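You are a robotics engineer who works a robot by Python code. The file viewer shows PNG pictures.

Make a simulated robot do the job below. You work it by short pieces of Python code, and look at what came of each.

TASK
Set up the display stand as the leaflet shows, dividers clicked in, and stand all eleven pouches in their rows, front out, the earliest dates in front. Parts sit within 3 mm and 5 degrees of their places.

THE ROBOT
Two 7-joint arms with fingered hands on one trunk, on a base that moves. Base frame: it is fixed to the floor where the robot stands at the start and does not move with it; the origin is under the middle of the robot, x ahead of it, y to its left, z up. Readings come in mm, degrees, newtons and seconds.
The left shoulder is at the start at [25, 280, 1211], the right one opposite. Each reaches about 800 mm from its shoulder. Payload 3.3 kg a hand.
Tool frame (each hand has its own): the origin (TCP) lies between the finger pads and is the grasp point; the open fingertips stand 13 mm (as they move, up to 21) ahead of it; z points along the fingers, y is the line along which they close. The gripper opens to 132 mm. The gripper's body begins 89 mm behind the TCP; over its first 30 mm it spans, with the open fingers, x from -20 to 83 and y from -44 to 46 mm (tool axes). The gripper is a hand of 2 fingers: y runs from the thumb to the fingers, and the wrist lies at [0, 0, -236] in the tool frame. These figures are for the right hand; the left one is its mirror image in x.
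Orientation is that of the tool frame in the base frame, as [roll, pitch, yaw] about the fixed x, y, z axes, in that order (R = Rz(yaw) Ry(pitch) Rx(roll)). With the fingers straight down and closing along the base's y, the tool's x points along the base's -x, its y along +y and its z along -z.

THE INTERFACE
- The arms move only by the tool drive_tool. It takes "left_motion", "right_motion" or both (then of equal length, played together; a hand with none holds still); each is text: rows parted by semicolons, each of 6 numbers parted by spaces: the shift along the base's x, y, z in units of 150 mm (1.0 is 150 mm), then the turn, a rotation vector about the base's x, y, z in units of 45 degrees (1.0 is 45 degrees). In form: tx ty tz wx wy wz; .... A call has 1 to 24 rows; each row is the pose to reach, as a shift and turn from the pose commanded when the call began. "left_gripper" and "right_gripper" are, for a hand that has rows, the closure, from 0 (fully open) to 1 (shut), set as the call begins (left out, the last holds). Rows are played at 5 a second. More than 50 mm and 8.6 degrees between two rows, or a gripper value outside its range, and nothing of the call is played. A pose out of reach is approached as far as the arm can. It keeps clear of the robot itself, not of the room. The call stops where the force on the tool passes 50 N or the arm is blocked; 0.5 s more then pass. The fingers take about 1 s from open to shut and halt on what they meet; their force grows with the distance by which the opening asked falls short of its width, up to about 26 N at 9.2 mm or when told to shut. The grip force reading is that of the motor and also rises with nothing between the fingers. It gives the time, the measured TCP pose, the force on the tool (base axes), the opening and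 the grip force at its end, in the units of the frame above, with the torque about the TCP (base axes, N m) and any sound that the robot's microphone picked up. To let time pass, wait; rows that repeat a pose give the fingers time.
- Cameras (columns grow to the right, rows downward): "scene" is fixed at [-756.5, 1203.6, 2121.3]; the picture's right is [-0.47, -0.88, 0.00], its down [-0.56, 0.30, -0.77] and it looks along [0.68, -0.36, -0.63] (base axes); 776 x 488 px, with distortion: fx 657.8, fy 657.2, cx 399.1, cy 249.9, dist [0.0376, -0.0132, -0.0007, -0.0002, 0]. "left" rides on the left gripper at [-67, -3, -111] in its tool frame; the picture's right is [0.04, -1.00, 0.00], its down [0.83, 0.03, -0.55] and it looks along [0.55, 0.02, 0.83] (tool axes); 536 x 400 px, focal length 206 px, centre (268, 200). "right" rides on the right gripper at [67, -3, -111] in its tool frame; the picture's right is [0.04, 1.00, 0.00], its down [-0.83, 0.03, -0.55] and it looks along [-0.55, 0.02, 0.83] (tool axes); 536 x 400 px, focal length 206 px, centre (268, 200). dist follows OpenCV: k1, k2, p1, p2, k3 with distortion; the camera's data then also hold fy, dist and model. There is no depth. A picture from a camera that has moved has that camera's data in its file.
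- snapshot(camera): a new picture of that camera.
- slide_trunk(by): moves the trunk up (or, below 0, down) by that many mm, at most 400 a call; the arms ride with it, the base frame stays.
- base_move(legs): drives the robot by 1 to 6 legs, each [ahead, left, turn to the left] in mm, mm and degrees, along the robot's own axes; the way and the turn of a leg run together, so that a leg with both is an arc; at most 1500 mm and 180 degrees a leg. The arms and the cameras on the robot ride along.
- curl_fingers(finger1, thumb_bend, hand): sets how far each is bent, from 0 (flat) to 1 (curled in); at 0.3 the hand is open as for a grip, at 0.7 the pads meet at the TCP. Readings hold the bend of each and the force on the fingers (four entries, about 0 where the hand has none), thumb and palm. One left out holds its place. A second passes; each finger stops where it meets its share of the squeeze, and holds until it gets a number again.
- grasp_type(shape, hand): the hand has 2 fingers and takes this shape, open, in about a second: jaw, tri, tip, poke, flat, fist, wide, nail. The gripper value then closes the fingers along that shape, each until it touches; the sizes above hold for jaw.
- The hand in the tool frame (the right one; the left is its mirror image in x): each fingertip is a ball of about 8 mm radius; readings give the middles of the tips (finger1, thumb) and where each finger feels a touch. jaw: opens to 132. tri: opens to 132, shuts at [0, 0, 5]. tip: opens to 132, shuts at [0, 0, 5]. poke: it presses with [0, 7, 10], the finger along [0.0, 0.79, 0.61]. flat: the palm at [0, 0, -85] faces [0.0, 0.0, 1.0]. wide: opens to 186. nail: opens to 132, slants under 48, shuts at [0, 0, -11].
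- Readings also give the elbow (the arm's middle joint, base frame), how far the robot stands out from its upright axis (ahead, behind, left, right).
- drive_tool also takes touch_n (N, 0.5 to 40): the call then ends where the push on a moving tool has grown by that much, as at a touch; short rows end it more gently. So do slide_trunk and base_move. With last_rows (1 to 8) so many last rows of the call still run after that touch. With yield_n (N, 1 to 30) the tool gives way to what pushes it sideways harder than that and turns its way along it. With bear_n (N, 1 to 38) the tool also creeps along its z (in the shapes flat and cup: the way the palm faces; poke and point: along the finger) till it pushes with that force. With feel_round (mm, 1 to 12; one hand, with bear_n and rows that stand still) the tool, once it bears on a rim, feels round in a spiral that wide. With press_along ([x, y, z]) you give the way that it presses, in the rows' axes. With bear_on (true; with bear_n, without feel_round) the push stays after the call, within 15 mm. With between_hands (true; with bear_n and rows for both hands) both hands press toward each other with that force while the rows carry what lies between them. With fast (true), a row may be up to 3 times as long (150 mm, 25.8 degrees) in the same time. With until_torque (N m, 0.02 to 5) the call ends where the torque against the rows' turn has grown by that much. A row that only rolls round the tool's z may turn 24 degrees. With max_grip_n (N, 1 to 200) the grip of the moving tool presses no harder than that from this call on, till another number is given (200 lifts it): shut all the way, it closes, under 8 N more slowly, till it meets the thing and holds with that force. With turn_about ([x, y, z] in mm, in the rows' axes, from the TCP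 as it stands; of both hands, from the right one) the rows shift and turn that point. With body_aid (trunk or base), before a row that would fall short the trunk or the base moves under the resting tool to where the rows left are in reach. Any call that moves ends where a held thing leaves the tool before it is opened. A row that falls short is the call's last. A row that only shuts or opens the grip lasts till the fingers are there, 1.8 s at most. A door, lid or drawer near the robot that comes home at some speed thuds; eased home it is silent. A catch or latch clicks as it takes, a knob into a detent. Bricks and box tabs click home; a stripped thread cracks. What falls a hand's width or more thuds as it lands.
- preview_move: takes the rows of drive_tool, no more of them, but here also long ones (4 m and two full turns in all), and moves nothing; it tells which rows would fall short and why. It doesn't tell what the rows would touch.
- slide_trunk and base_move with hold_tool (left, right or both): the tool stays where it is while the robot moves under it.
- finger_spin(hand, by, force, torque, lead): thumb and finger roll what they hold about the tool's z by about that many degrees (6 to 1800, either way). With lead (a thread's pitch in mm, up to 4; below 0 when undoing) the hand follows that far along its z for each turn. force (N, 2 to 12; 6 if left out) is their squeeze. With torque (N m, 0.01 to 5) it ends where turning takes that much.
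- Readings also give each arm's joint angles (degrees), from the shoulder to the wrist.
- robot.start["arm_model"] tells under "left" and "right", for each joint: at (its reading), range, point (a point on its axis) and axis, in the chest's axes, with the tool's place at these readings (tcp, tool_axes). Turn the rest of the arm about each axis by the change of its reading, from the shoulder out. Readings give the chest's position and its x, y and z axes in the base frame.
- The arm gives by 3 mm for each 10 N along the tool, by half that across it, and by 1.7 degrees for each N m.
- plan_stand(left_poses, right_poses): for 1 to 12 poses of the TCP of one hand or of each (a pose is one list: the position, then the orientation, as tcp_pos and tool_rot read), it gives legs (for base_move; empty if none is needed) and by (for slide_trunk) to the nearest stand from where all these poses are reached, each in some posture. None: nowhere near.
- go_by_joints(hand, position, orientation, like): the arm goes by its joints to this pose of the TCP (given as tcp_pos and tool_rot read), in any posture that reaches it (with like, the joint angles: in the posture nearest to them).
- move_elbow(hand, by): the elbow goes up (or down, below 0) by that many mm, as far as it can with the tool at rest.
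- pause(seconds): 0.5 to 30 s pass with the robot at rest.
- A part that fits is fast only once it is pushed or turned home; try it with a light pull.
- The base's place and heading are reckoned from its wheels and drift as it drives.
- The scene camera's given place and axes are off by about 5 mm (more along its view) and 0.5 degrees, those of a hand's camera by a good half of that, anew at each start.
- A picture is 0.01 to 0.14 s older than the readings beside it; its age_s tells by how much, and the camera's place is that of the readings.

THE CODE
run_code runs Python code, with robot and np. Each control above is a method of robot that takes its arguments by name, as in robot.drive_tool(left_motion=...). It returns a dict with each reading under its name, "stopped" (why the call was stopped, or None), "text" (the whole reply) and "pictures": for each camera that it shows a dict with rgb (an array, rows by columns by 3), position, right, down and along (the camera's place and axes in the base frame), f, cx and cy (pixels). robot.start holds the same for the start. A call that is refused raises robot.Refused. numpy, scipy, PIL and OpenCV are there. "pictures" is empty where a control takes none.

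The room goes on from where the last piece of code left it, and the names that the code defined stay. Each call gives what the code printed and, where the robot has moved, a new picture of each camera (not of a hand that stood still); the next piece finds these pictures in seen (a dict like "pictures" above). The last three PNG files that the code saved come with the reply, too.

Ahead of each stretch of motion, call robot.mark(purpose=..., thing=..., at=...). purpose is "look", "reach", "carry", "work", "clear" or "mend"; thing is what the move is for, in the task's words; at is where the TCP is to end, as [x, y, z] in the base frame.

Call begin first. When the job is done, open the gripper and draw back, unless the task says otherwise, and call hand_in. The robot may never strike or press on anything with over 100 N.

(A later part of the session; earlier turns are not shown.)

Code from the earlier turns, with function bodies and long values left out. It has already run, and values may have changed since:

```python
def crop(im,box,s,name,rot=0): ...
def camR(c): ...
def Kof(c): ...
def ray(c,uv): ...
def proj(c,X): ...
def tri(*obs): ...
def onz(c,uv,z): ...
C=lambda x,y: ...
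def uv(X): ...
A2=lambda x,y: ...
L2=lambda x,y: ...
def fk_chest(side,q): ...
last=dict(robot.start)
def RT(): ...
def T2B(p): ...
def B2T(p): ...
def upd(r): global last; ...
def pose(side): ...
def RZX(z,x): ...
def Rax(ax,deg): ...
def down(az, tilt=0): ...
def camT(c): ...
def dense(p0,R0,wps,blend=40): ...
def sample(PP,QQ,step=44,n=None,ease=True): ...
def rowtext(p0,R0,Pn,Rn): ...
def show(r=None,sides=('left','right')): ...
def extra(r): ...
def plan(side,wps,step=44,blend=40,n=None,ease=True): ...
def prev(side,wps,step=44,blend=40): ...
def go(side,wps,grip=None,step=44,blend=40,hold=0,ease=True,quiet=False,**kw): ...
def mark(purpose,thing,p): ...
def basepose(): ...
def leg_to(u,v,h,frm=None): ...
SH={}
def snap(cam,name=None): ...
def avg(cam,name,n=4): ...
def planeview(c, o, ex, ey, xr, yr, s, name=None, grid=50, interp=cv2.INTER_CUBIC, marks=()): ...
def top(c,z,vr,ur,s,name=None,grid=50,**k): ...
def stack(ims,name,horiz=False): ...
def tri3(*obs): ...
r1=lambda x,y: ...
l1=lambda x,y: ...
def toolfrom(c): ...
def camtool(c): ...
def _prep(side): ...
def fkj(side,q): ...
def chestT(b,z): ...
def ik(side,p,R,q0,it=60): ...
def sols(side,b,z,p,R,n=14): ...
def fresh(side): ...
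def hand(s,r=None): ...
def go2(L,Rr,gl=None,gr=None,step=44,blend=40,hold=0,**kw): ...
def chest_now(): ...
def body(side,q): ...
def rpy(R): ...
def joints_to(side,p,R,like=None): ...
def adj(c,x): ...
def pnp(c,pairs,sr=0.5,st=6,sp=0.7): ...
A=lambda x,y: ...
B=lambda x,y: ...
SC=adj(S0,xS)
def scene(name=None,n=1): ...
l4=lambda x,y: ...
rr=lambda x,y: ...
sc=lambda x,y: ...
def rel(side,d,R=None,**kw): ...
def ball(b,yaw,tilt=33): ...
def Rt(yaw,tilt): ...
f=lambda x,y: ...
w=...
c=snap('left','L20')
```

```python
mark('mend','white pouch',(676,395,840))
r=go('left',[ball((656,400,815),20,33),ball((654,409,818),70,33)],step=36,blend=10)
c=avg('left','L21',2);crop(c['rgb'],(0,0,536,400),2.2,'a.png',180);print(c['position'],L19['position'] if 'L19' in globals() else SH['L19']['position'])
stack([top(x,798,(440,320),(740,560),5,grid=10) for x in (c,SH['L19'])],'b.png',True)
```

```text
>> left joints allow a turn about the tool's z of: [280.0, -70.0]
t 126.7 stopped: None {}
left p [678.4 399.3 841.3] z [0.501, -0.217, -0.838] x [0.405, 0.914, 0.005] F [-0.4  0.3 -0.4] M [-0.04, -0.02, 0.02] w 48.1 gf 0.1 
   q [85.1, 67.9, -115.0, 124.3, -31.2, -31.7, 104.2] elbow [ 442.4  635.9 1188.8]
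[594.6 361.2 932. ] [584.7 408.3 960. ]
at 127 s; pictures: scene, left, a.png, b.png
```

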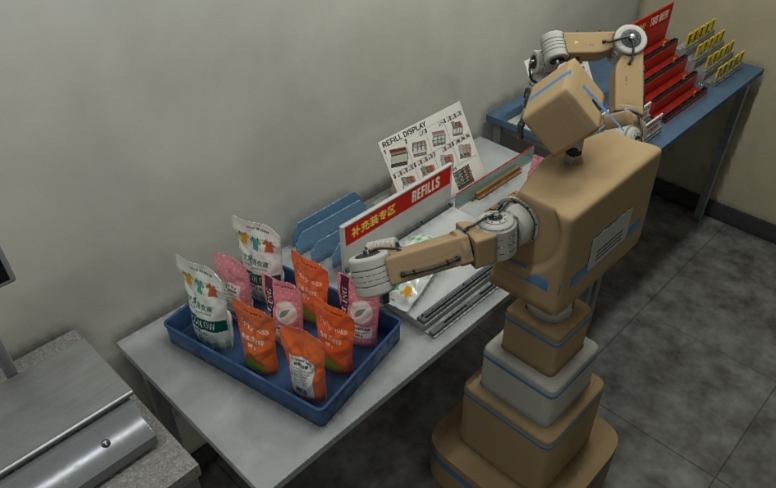

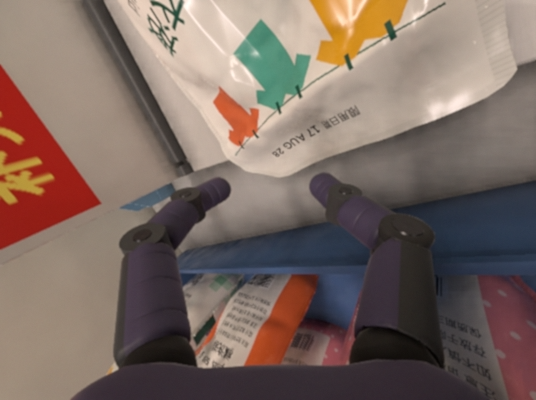

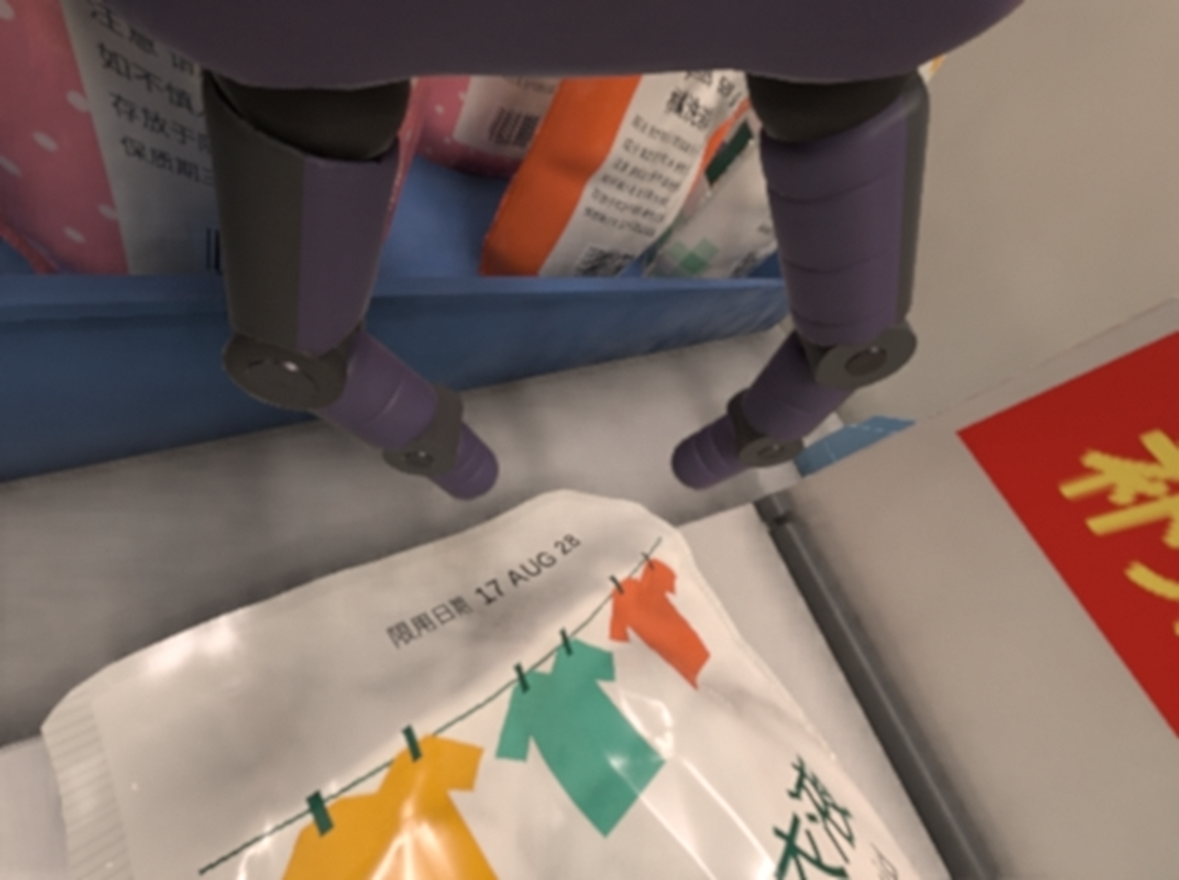

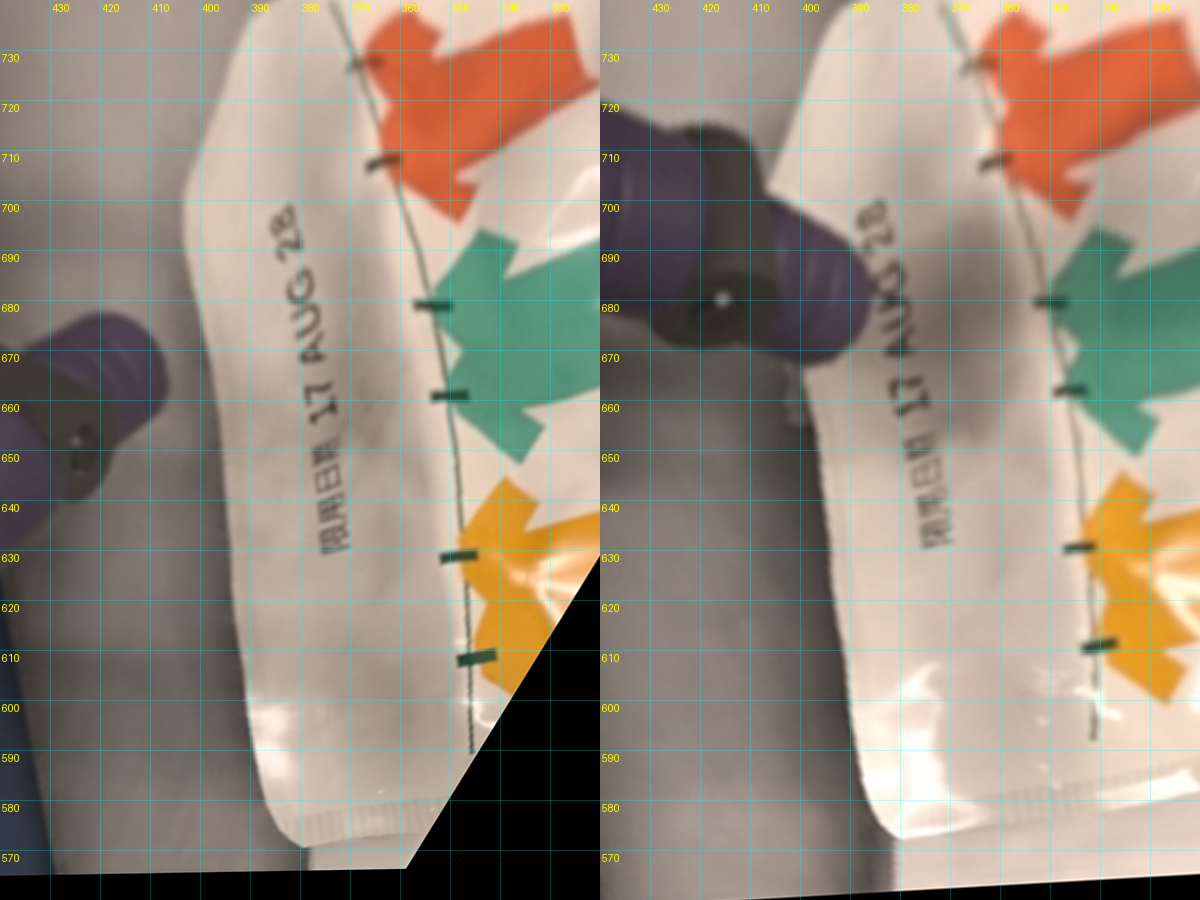

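```python
mark('reach','white pouch lying on the stand',(690,375,826))
w=[ball((672,412,806),70,33),ball((672,412,781.5),70,33),ball((676,390.5,781.5),70,33)]
r=go('left',w,step=8,blend=3,touch_n=5)
c=snap('left','L22');crop(c['rgb'],(130,40,430,300),3.2,'a.png',180);hand('left')
if not r['stopped']:
    w=[ball((676,390,791),70,33),ball((676,386,799),70,33),ball((676,380,804),70,33)]
    r=go('left',w,step=5,blend=1,touch_n=5,ease=False)
    c=snap('left','L23');crop(c['rgb'],(130,40,430,300),3.2,'b.png',180);hand('left')
```

```text
>> left joints allow a turn about the tool's z of: [280.0, -70.0]
t 129.8 stopped: None {}
left p [699.4 380.6 803.3] z [0.495, -0.221, -0.841] x [0.405, 0.914, -0.002] F [-1.1  2.4  0.1] M [-0.06, -0.03, 0.01] w 50.7 gf 0.1 
   q [79.9, 59.6, -116.5, 115.4, -24.3, -31.7, 102.6] elbow [ 472.9  614.1 1163.6]
{'ft_force': [-1.8, 1.9, 0.1], 'ft_torque': [-0.05, -0.05, 0.01], 'gripper_width': 50.7, 'finger_force': 0.1, 'shape': 'jaw', 'bend': [0.55, 0.54], 'finger forces': [0.1, 0.1, 0.0, 0.0, 0.0, 0.0], 'fingertips': [[0.4, 33.1, 4.4], [-0.7, -34.1, 4.6]]}
  >> left joints allow a turn about the tool's z of: [280.0, -60.0]
t 131.5 stopped: None {}
left p [698.  369.3 827.4] z [0.502, -0.223, -0.836] x [0.408, 0.913, 0.002] F [ 0.2  1.2 -1. ] M [0.02, -0.04, -0.05] w 50.9 gf 0.0 
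   q [82.8, 59.6, -114.7, 119.6, -29.7, -33.8, 107.3] elbow [ 474.   612.3 1177.8]
{'ft_force': [-0.2, 1.2, -1.0], 'ft_torque': [0.03, -0.03, -0.05], 'gripper_width': 50.9, 'finger_force': 0.0, 'shape': 'jaw', 'bend': [0.55, 0.54], 'finger forces': [0.1, 0.0, 0.0, 0.0, 0.0, 0.0], 'fingertips': [[0.4, 33.1, 4.4], [-0.7, -34.1, 4.6]]}
at 132 s; pictures: scene, left, a.png, b.png
```

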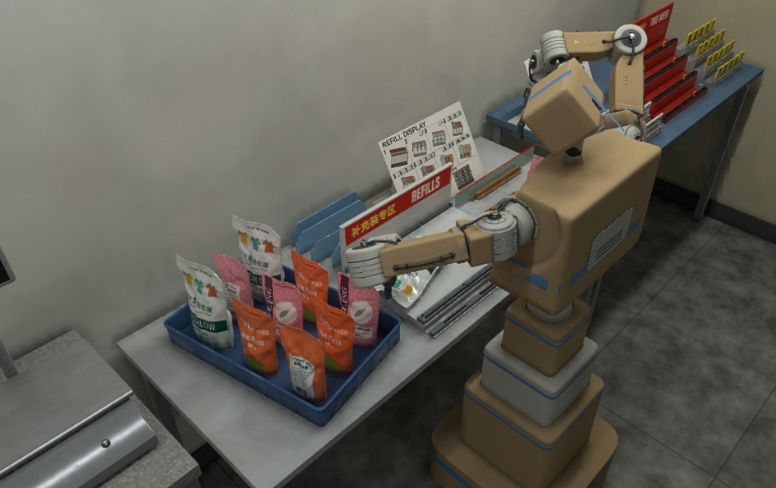

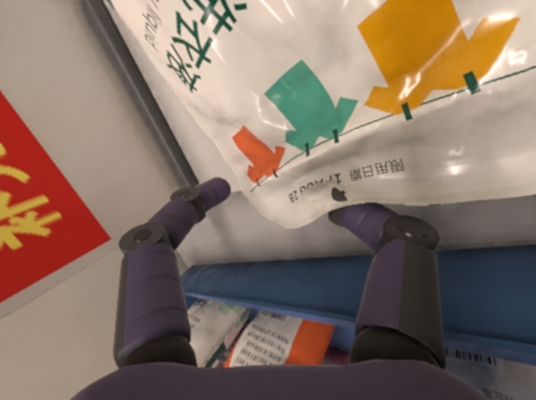

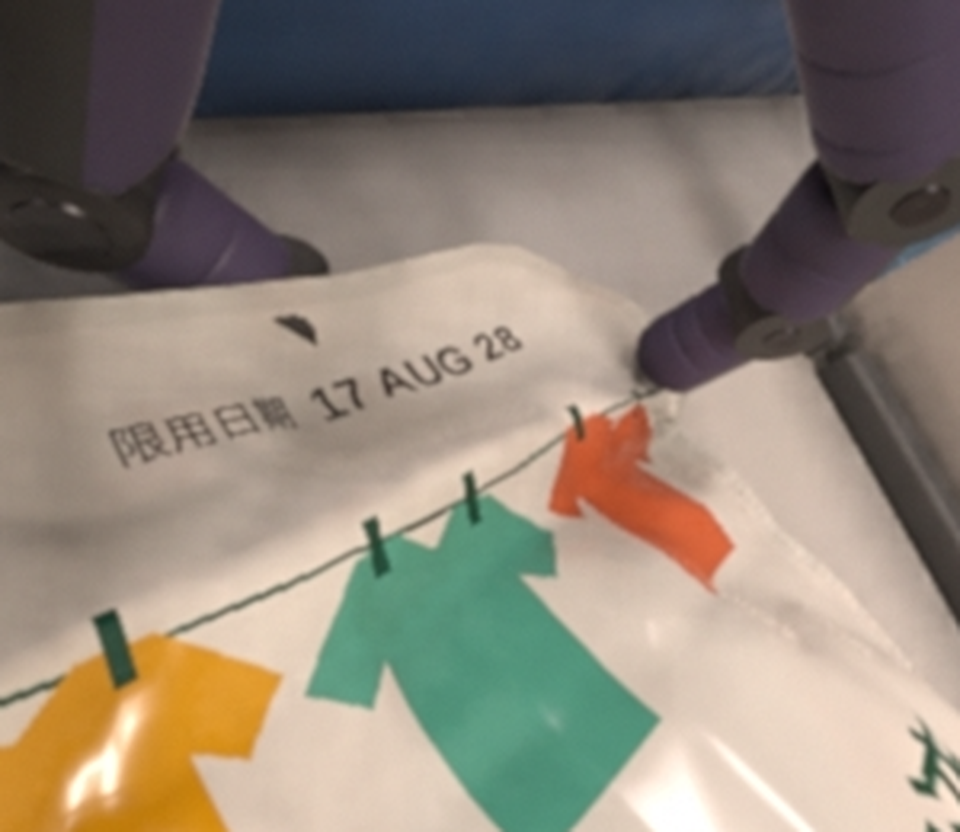

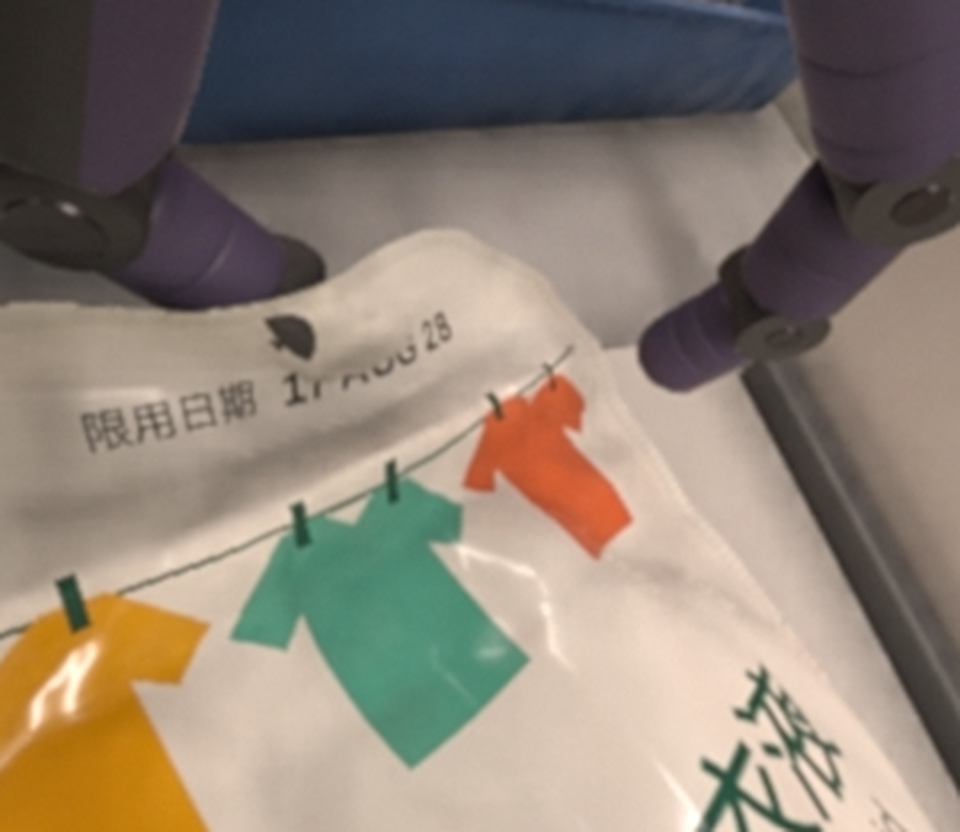

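```python
r=go('left',[ball((672,377,806),45,37),ball((663,374,807),15,38)],step=34,blend=10,touch_n=7)
c=snap('left','L24');crop(c['rgb'],(0,0,536,400),2.2,'a.png',180);hand('left');print(c['position'])
top(c,812,(440,300),(760,560),4,'b.png',grid=10)
```

```text
>> left joints allow a turn about the tool's z of: [230.0, -120.0]
t 134.5 stopped: None {}
left p [667.4 350.1 831.4] z [0.119, -0.6, -0.791] x [0.981, 0.193, 0.002] F [ 0.3  2.1 -1.3] M [0.04, -0.04, -0.01] w 49.9 gf 0.0 
   q [88.6, 59.9, -120.9, 100.8, -27.8, 16.4, 53.1] elbow [ 476.5  615.1 1190.4]
{'ft_force': [-0.4, 2.1, -1.3], 'ft_torque': [0.05, -0.03, -0.01], 'gripper_width': 49.9, 'finger_force': 0.0, 'shape': 'jaw', 'bend': [0.55, 0.55], 'finger forces': [0.1, 0.0, 0.0, 0.1, 0.0, 0.1], 'fingertips': [[0.4, 33.1, 4.4], [-0.4, -33.3, 4.7]]}
[589.9 405.5 917.1]
at 134 s; pictures: scene, left, a.png, b.png
```

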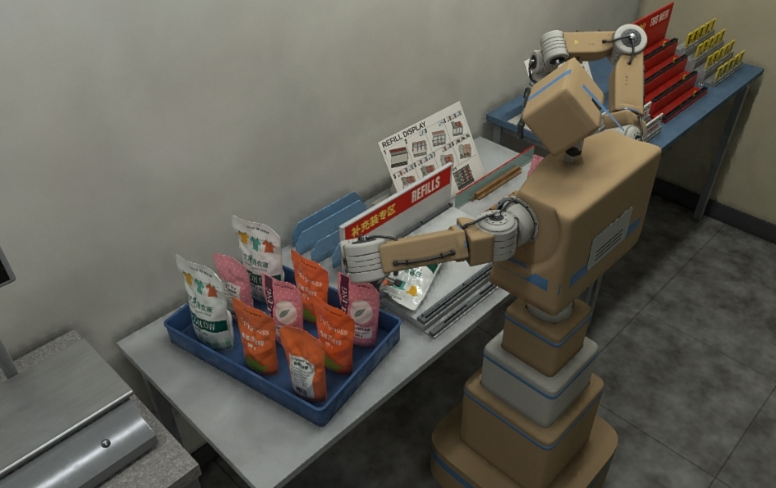

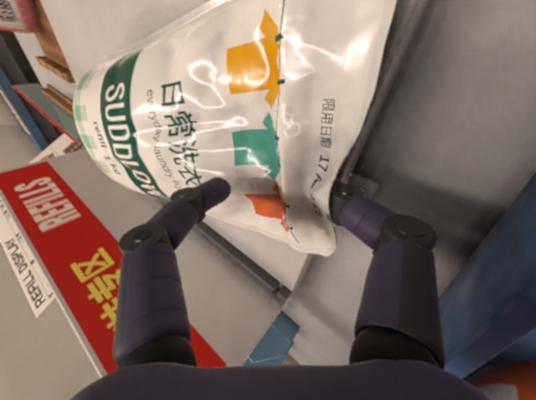

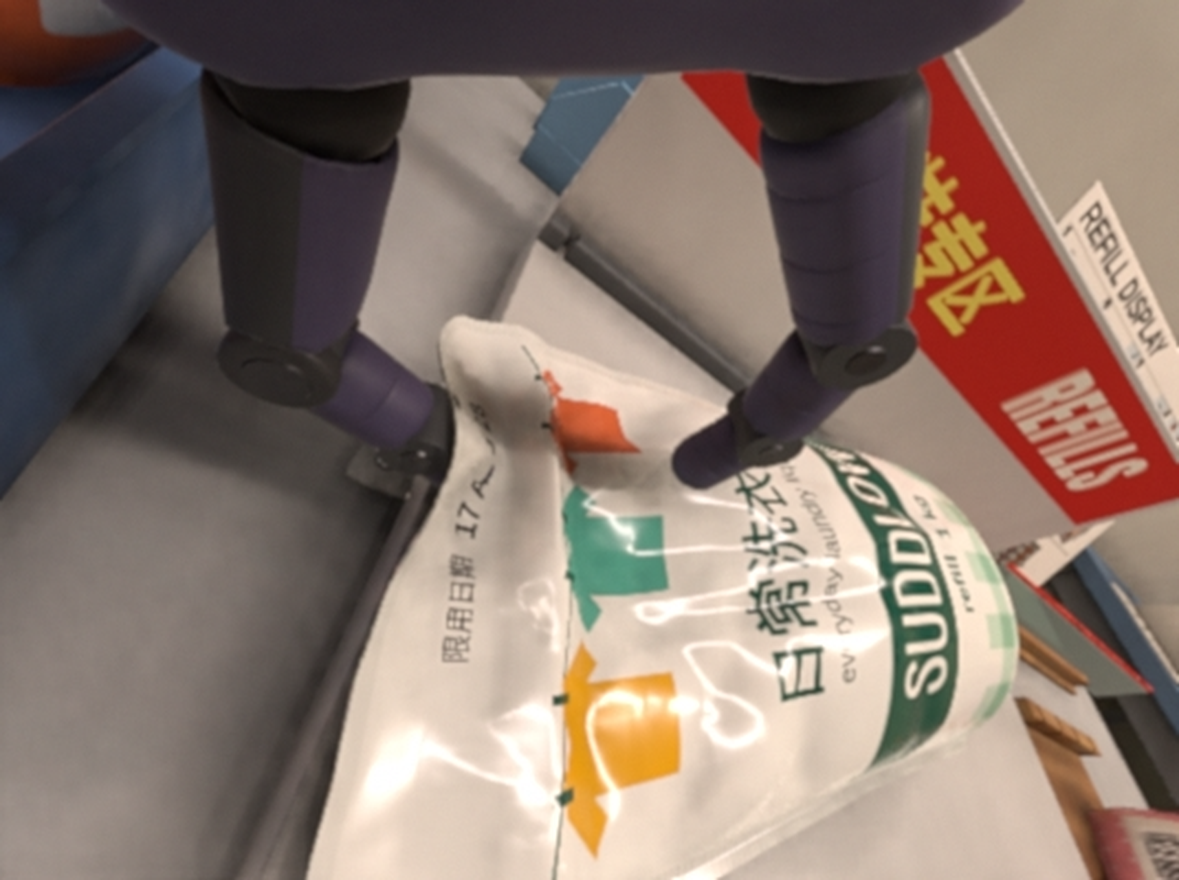

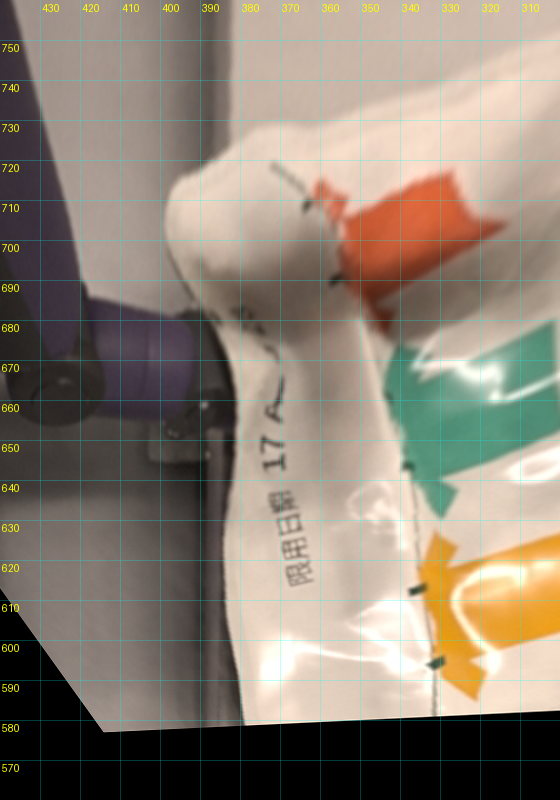

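```python
r=upd(robot.curl_fingers(finger1=0.75,thumb_bend=0.75,hand='left'));extra(r);hand('left')
c=snap('left','L25');crop(c['rgb'],(0,0,536,400),2.2,'a.png',180)
```

```text
{'ft_force': [-1.2, 2.9, 0.7], 'mean force': [-1.0, 2.63, -0.12], 'ft_torque': [0.02, -0.01, -0.01], 'gripper_width': 2.5, 'finger_force': 0.0, 'shape': 'fingers', 'bend': [0.69, 0.69], 'finger forces': [0.0, 0.0, 0.0, 0.0, 0.0, 0.0], 'fingertips': [[0.6, 10.5, 3.6], [0.0, -7.3, 3.1]]}
at 136 s; pictures: scene, left, a.png
```

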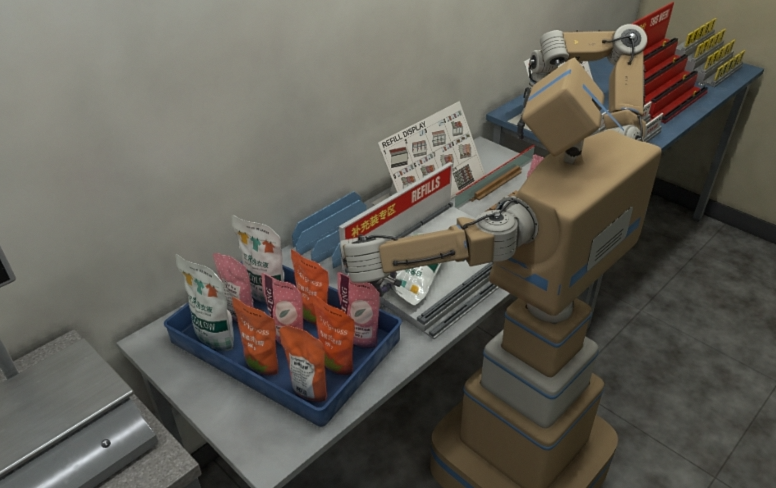

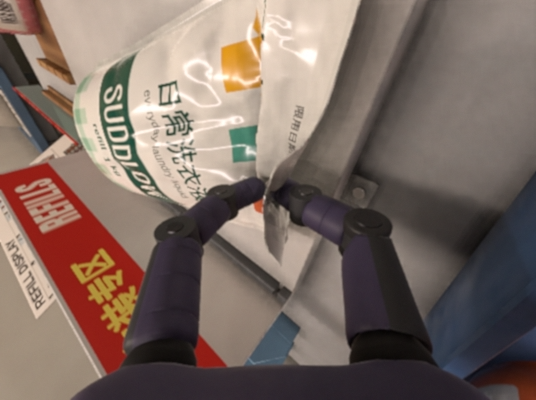

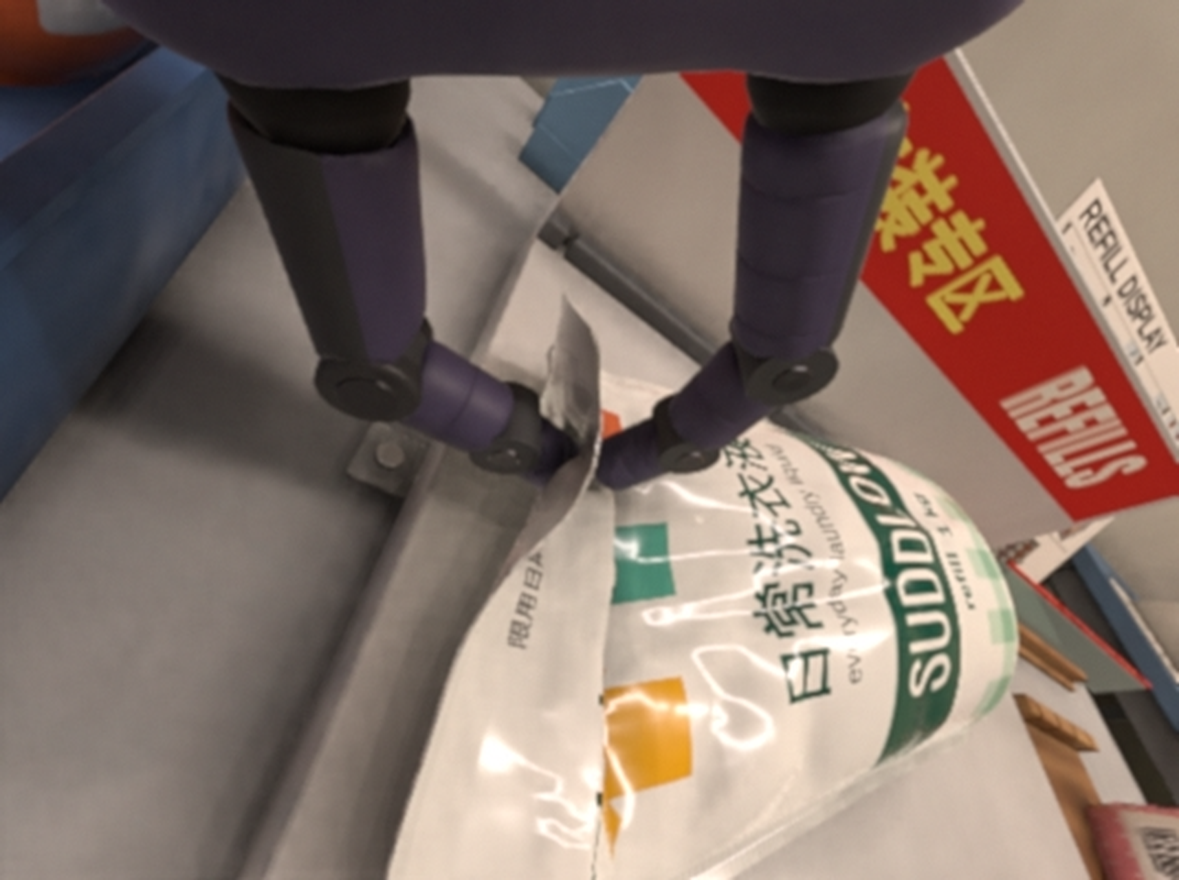

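```python
r=upd(robot.pause(seconds=0.5));hand('left')
c=snap('left','L25');crop(c['rgb'],(150,80,400,300),4,'a.png',180)
```

```text
{'ft_force': [-0.9, 1.5, 1.2], 'mean force': [-1.05, 2.36, 0.44], 'ft_torque': [0.01, 0.03, -0.03], 'gripper_width': 0.3, 'finger_force': 0.0, 'shape': 'fingers', 'bend': [0.7, 0.71], 'finger forces': [0.0, 0.1, 0.1, 0.0, 0.1, 0.0], 'fingertips': [[0.6, 10.5, 3.6], [-0.5, -5.1, 3.2]]}
at 137 s; pictures: scene, a.png
```

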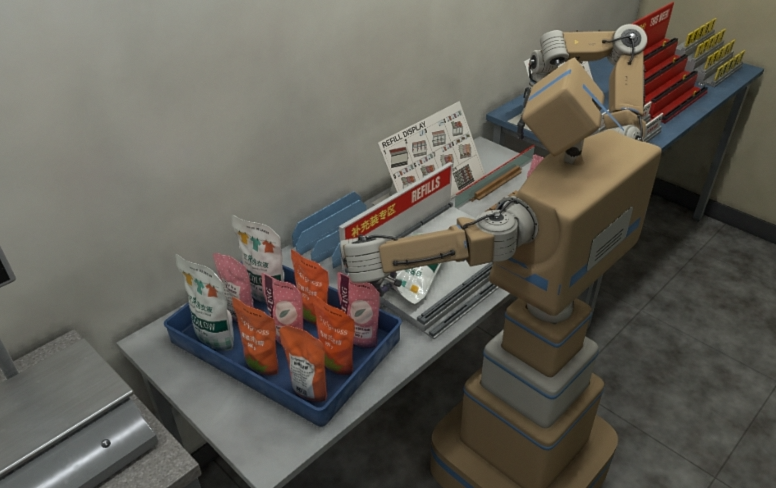

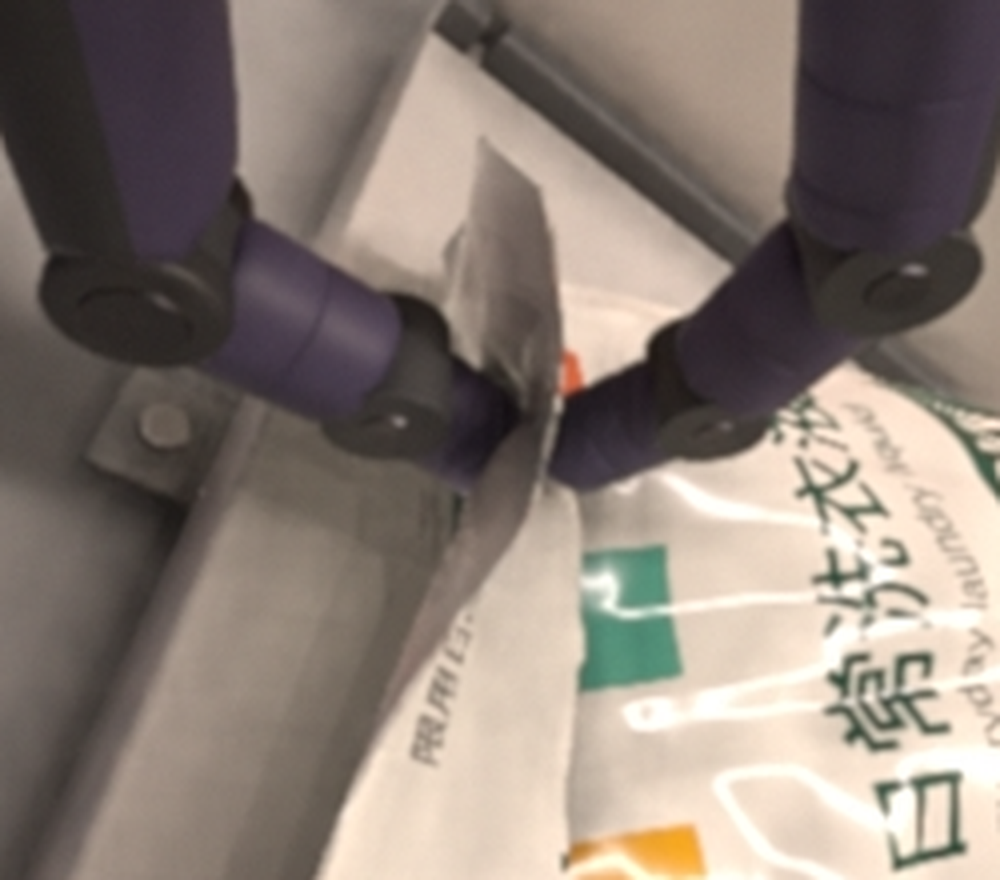

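```python
mark('carry','white pouch off the stand',(790,438,1005))
r=go('left',[((670,342,880),Rt(12,26)),((677,315,950),Rt(12,10))],step=18,hold=2)
hand('left')
c=snap('left','L26');crop(c['rgb'],(0,0,536,400),2.2,'a.png',180)
c=scene();crop(c['rgb'],(340,130,500,320),5,'b.png')
```

```text
>> left joints allow a turn about the tool's z of: [260.0, -90.0]
t 139.8 stopped: None {}
left p [677.4 314.1 948.4] z [0.032, -0.176, -0.984] x [0.978, 0.206, -0.005] F [ 0.2  0.4 -3.9] M [-0.02, -0.04, 0.0] w 1.2 gf 0.0 
   q [114.8, 36.5, -115.5, 108.7, -63.0, 15.5, 85.1] elbow [ 541.5  525.6 1298.3]
{'ft_force': [0.1, 0.5, -3.9], 'mean force': [-0.14, 0.0, -4.25], 'ft_torque': [-0.01, -0.05, 0.0], 'gripper_width': 1.2, 'finger_force': 0.0, 'shape': 'fingers', 'bend': [0.71, 0.7], 'finger forces': [0.1, 0.0, 0.1, 0.0, 0.0, 0.0], 'fingertips': [[0.7, 6.9, 2.6], [0.8, -9.0, 5.5]]}
at 141 s; pictures: scene, left, a.png, b.png
```

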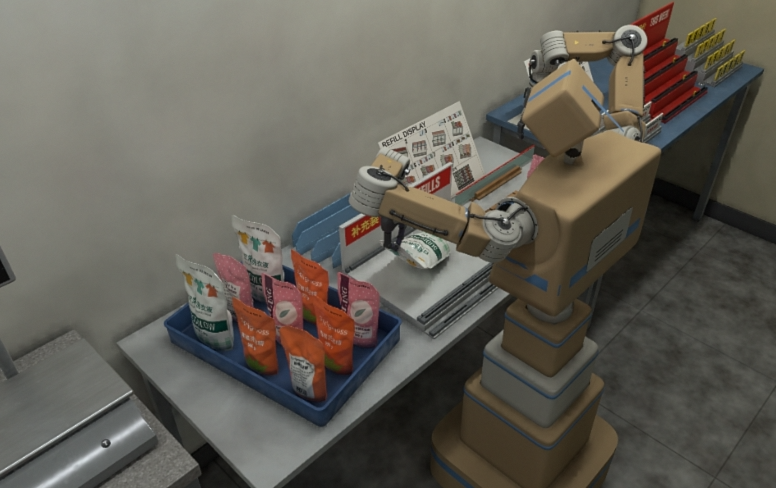

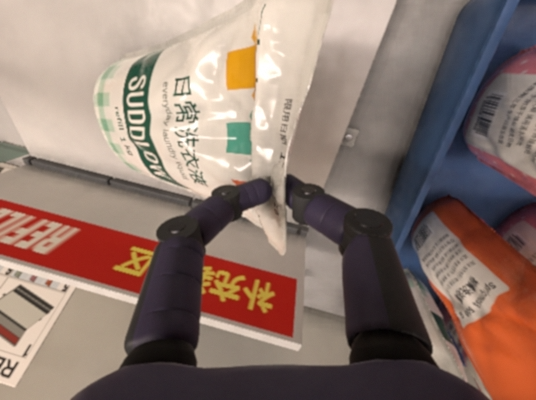

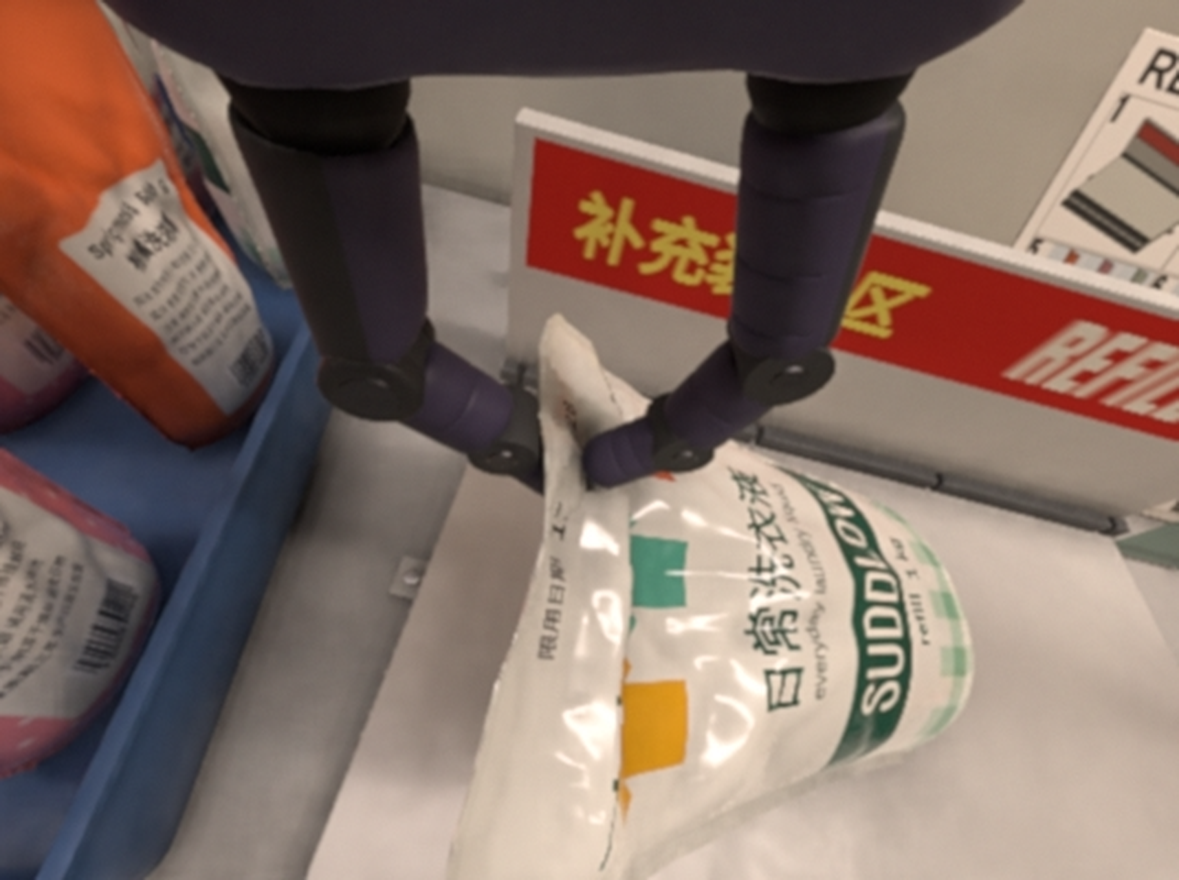

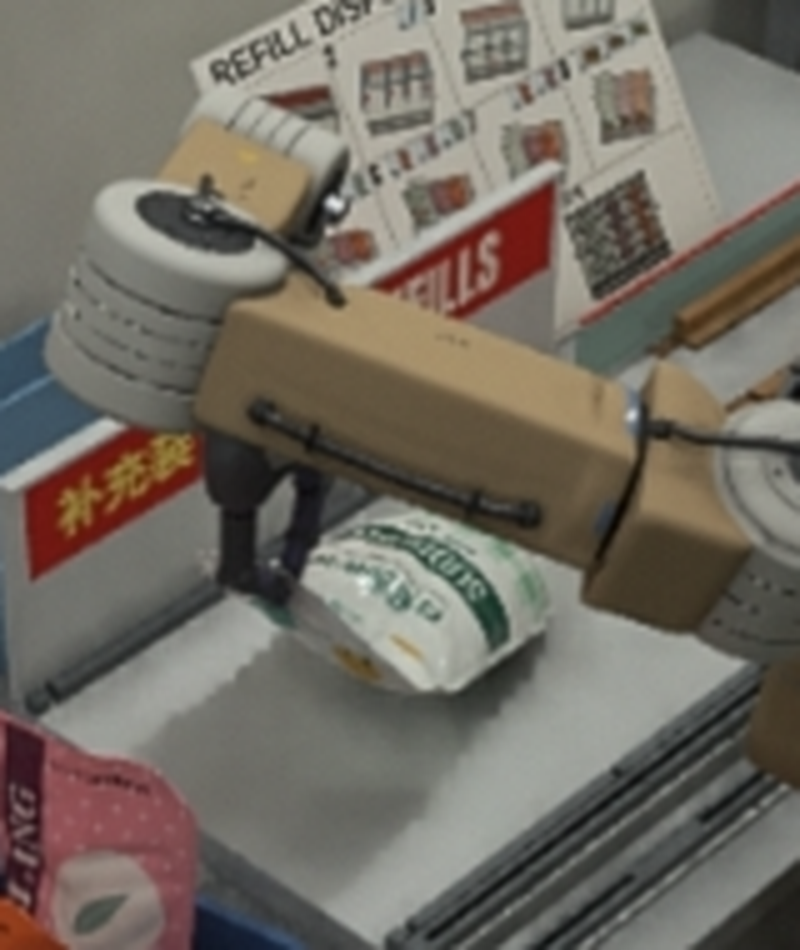

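```python
print(onz(SC,(340+548/5,130+618/5),800),onz(SH['L26'],(536-970/2.2,400-660/2.2),850))
r=go('left',[((692,250,1000),Rt(12,4)),((708,170,1030),Rt(11,0)),((716,125,1036),Rt(10,0))],step=22,hold=2)
print(last['left_mean force'],last['left_fingertips'])
c=snap('left','L27');crop(c['rgb'],(0,0,536,400),2.2,'a.png',180)
c=scene();crop(c['rgb'],(340,130,500,320),5,'b.png')
```

```text
[655.3  96.8 800. ] [679.1 103.2 850. ]
  >> left hand out of reach, approached as far as the arm can: row 12 (row 12: the arm would meet the robot's body; short by 9.0 mm and 0.0 degrees)
  >> left joints allow a turn about the tool's z of: [30.0, -90.0]
t 144.1 stopped: None {}
left p [ 714.6  135.2 1035.9] z [0.003, 0.002, -1.0] x [0.984, 0.181, 0.003] F [0.2 0.8 0.7] M [-0.01, -0.03, 0.02] w 2.5 gf 0.0 
   q [123.9, -12.5, -119.9, 63.1, -71.3, 44.5, 85.4] elbow [ 549.   288.4 1350.2]
Traceback (most recent call last):
  File "code68", line 4, in <module>
    print(last['left_mean force'],last['left_fingertips'])
          ~~~~^^^^^^^^^^^^^^^^^^^
KeyError: 'left_mean force'
at 144 s; pictures: scene, left
```

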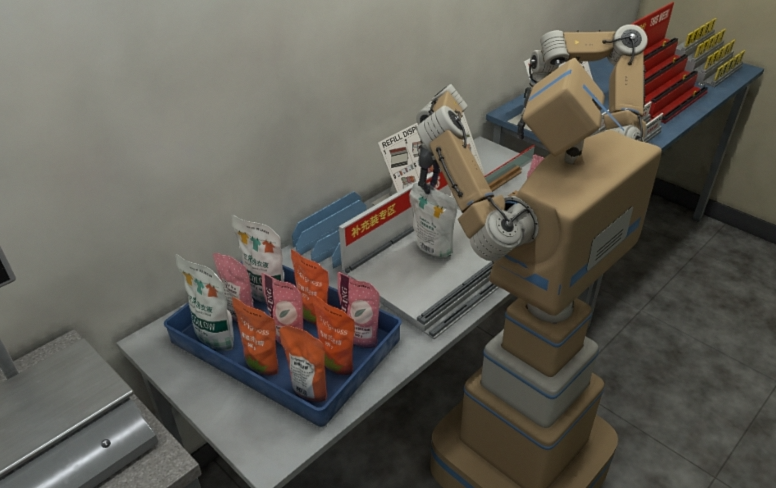

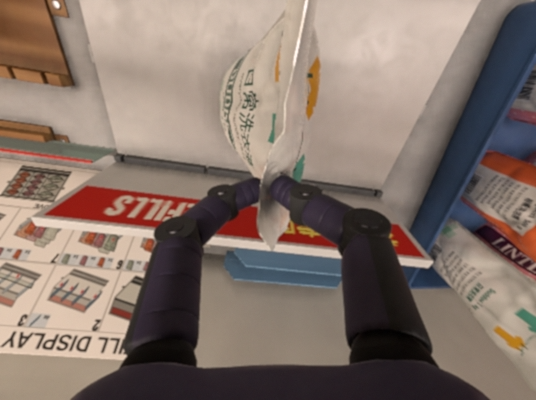

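```python
def mf(s='left'): return np.round(RT().T@np.array(last.get(s+'_mean force',last[s+'_ft_force'])),1)
r=rel('left',[-3,12,24],step=4,hold=3,ease=False)
print(mf(),last['left_fingertips'],last['left_bend'])
c=snap('left','L27');crop(c['rgb'],(100,0,436,300),3,'a.png',180)
c=scene();crop(c['rgb'],(380,130,500,290),6,'b.png')
```

```text
>> left joints allow a turn about the tool's z of: [280.0, -90.0]
t 147.2 stopped: None {}
left p [ 713.1  145.9 1056.6] z [0.003, 0.002, -1.0] x [0.984, 0.179, 0.003] F [ 0.9  0.9 -2.4] M [-0.03, -0.01, 0.01] w 0.3 gf 0.1 
   q [126.9, -10.4, -119.1, 64.8, -73.1, 46.2, 83.9] elbow [ 544.9  297.8 1362.7]
[ 0.3  0.  -3.6] [[-0.6, 9.9, 3.7], [-1.0, -5.1, 3.3]] [0.7, 0.71]
at 148 s; pictures: scene, left, a.png, b.png
```

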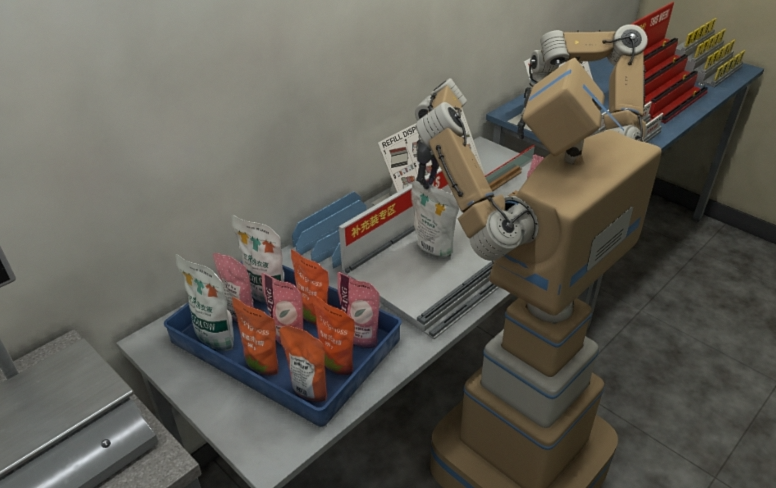

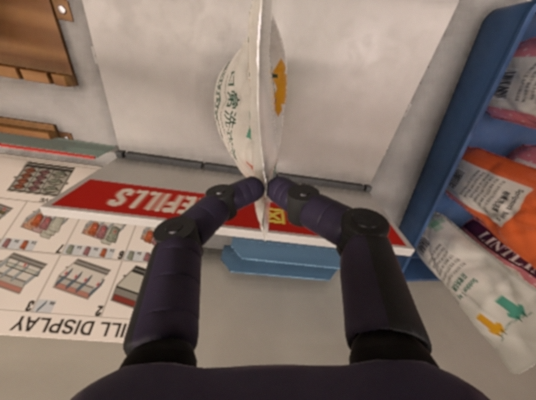

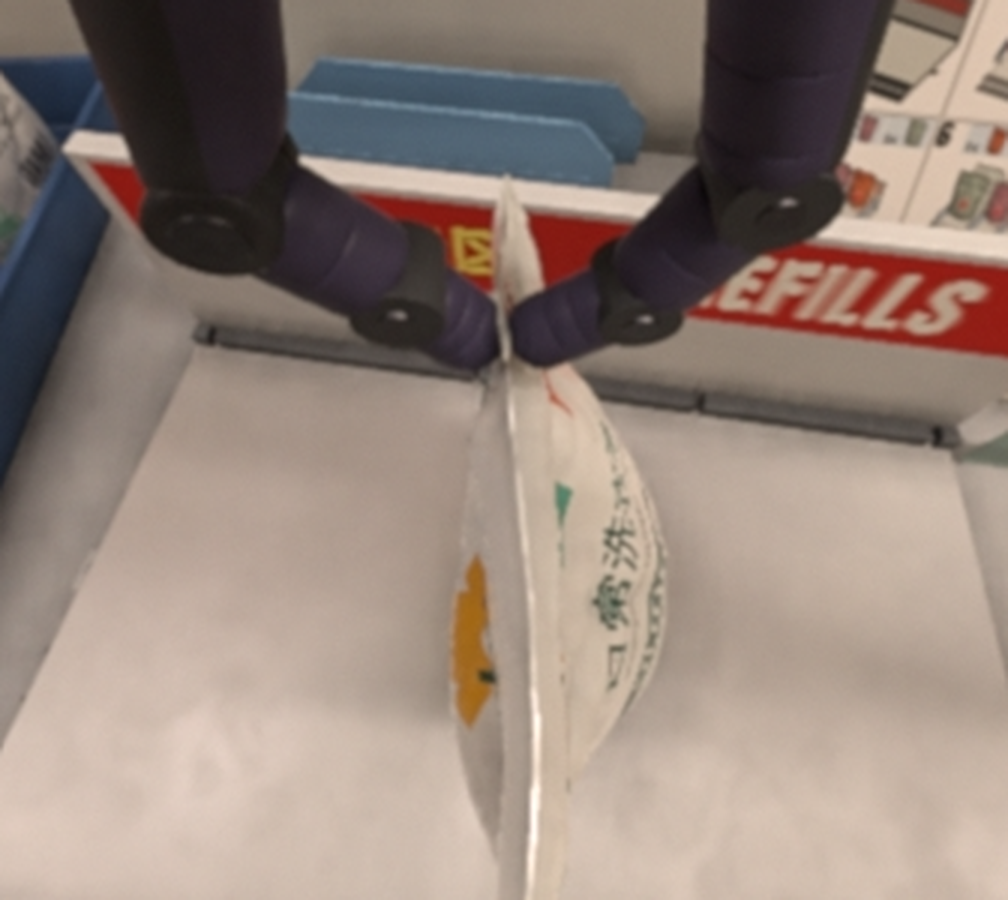

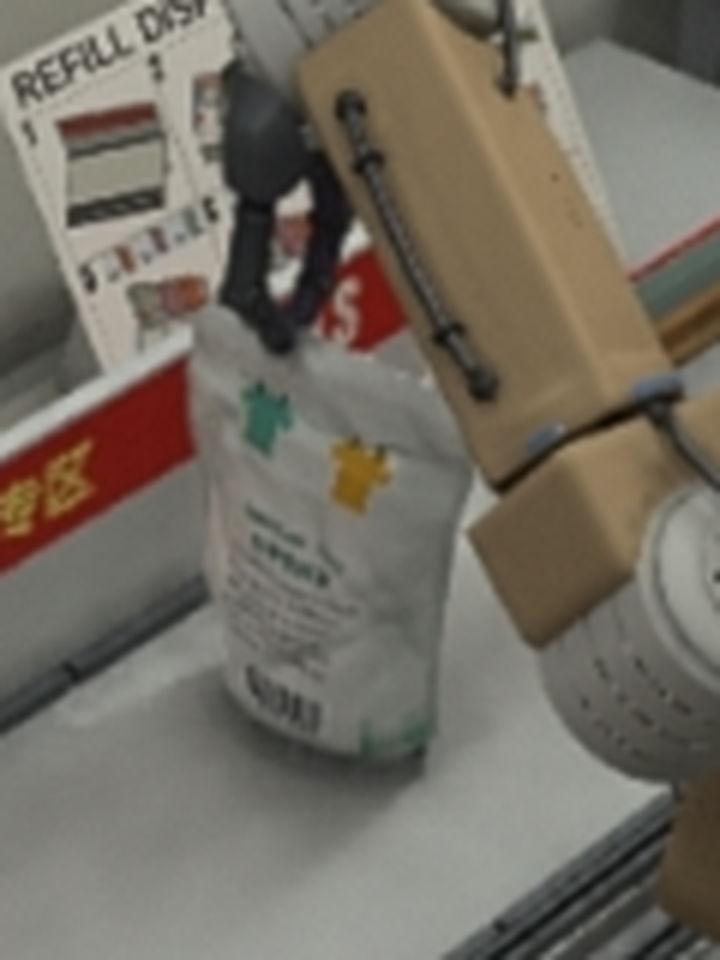

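```python
c=snap('left','L28');print(c['position'])
stack([top(c,z,(240,40),(820,600),3.2,grid=20) for z in (850,1050)],'a.png',True)
s=scene('S6');top(s,790,(260,20),(830,600),3.2,'b.png',grid=20)
c=snap('right','R15');crop(c['rgb'],(336,0,536,220),4,'c.png',180)
```

```text
[ 646.1  136.9 1168.8]
at 151 s; pictures: a.png, b.png, c.png
```

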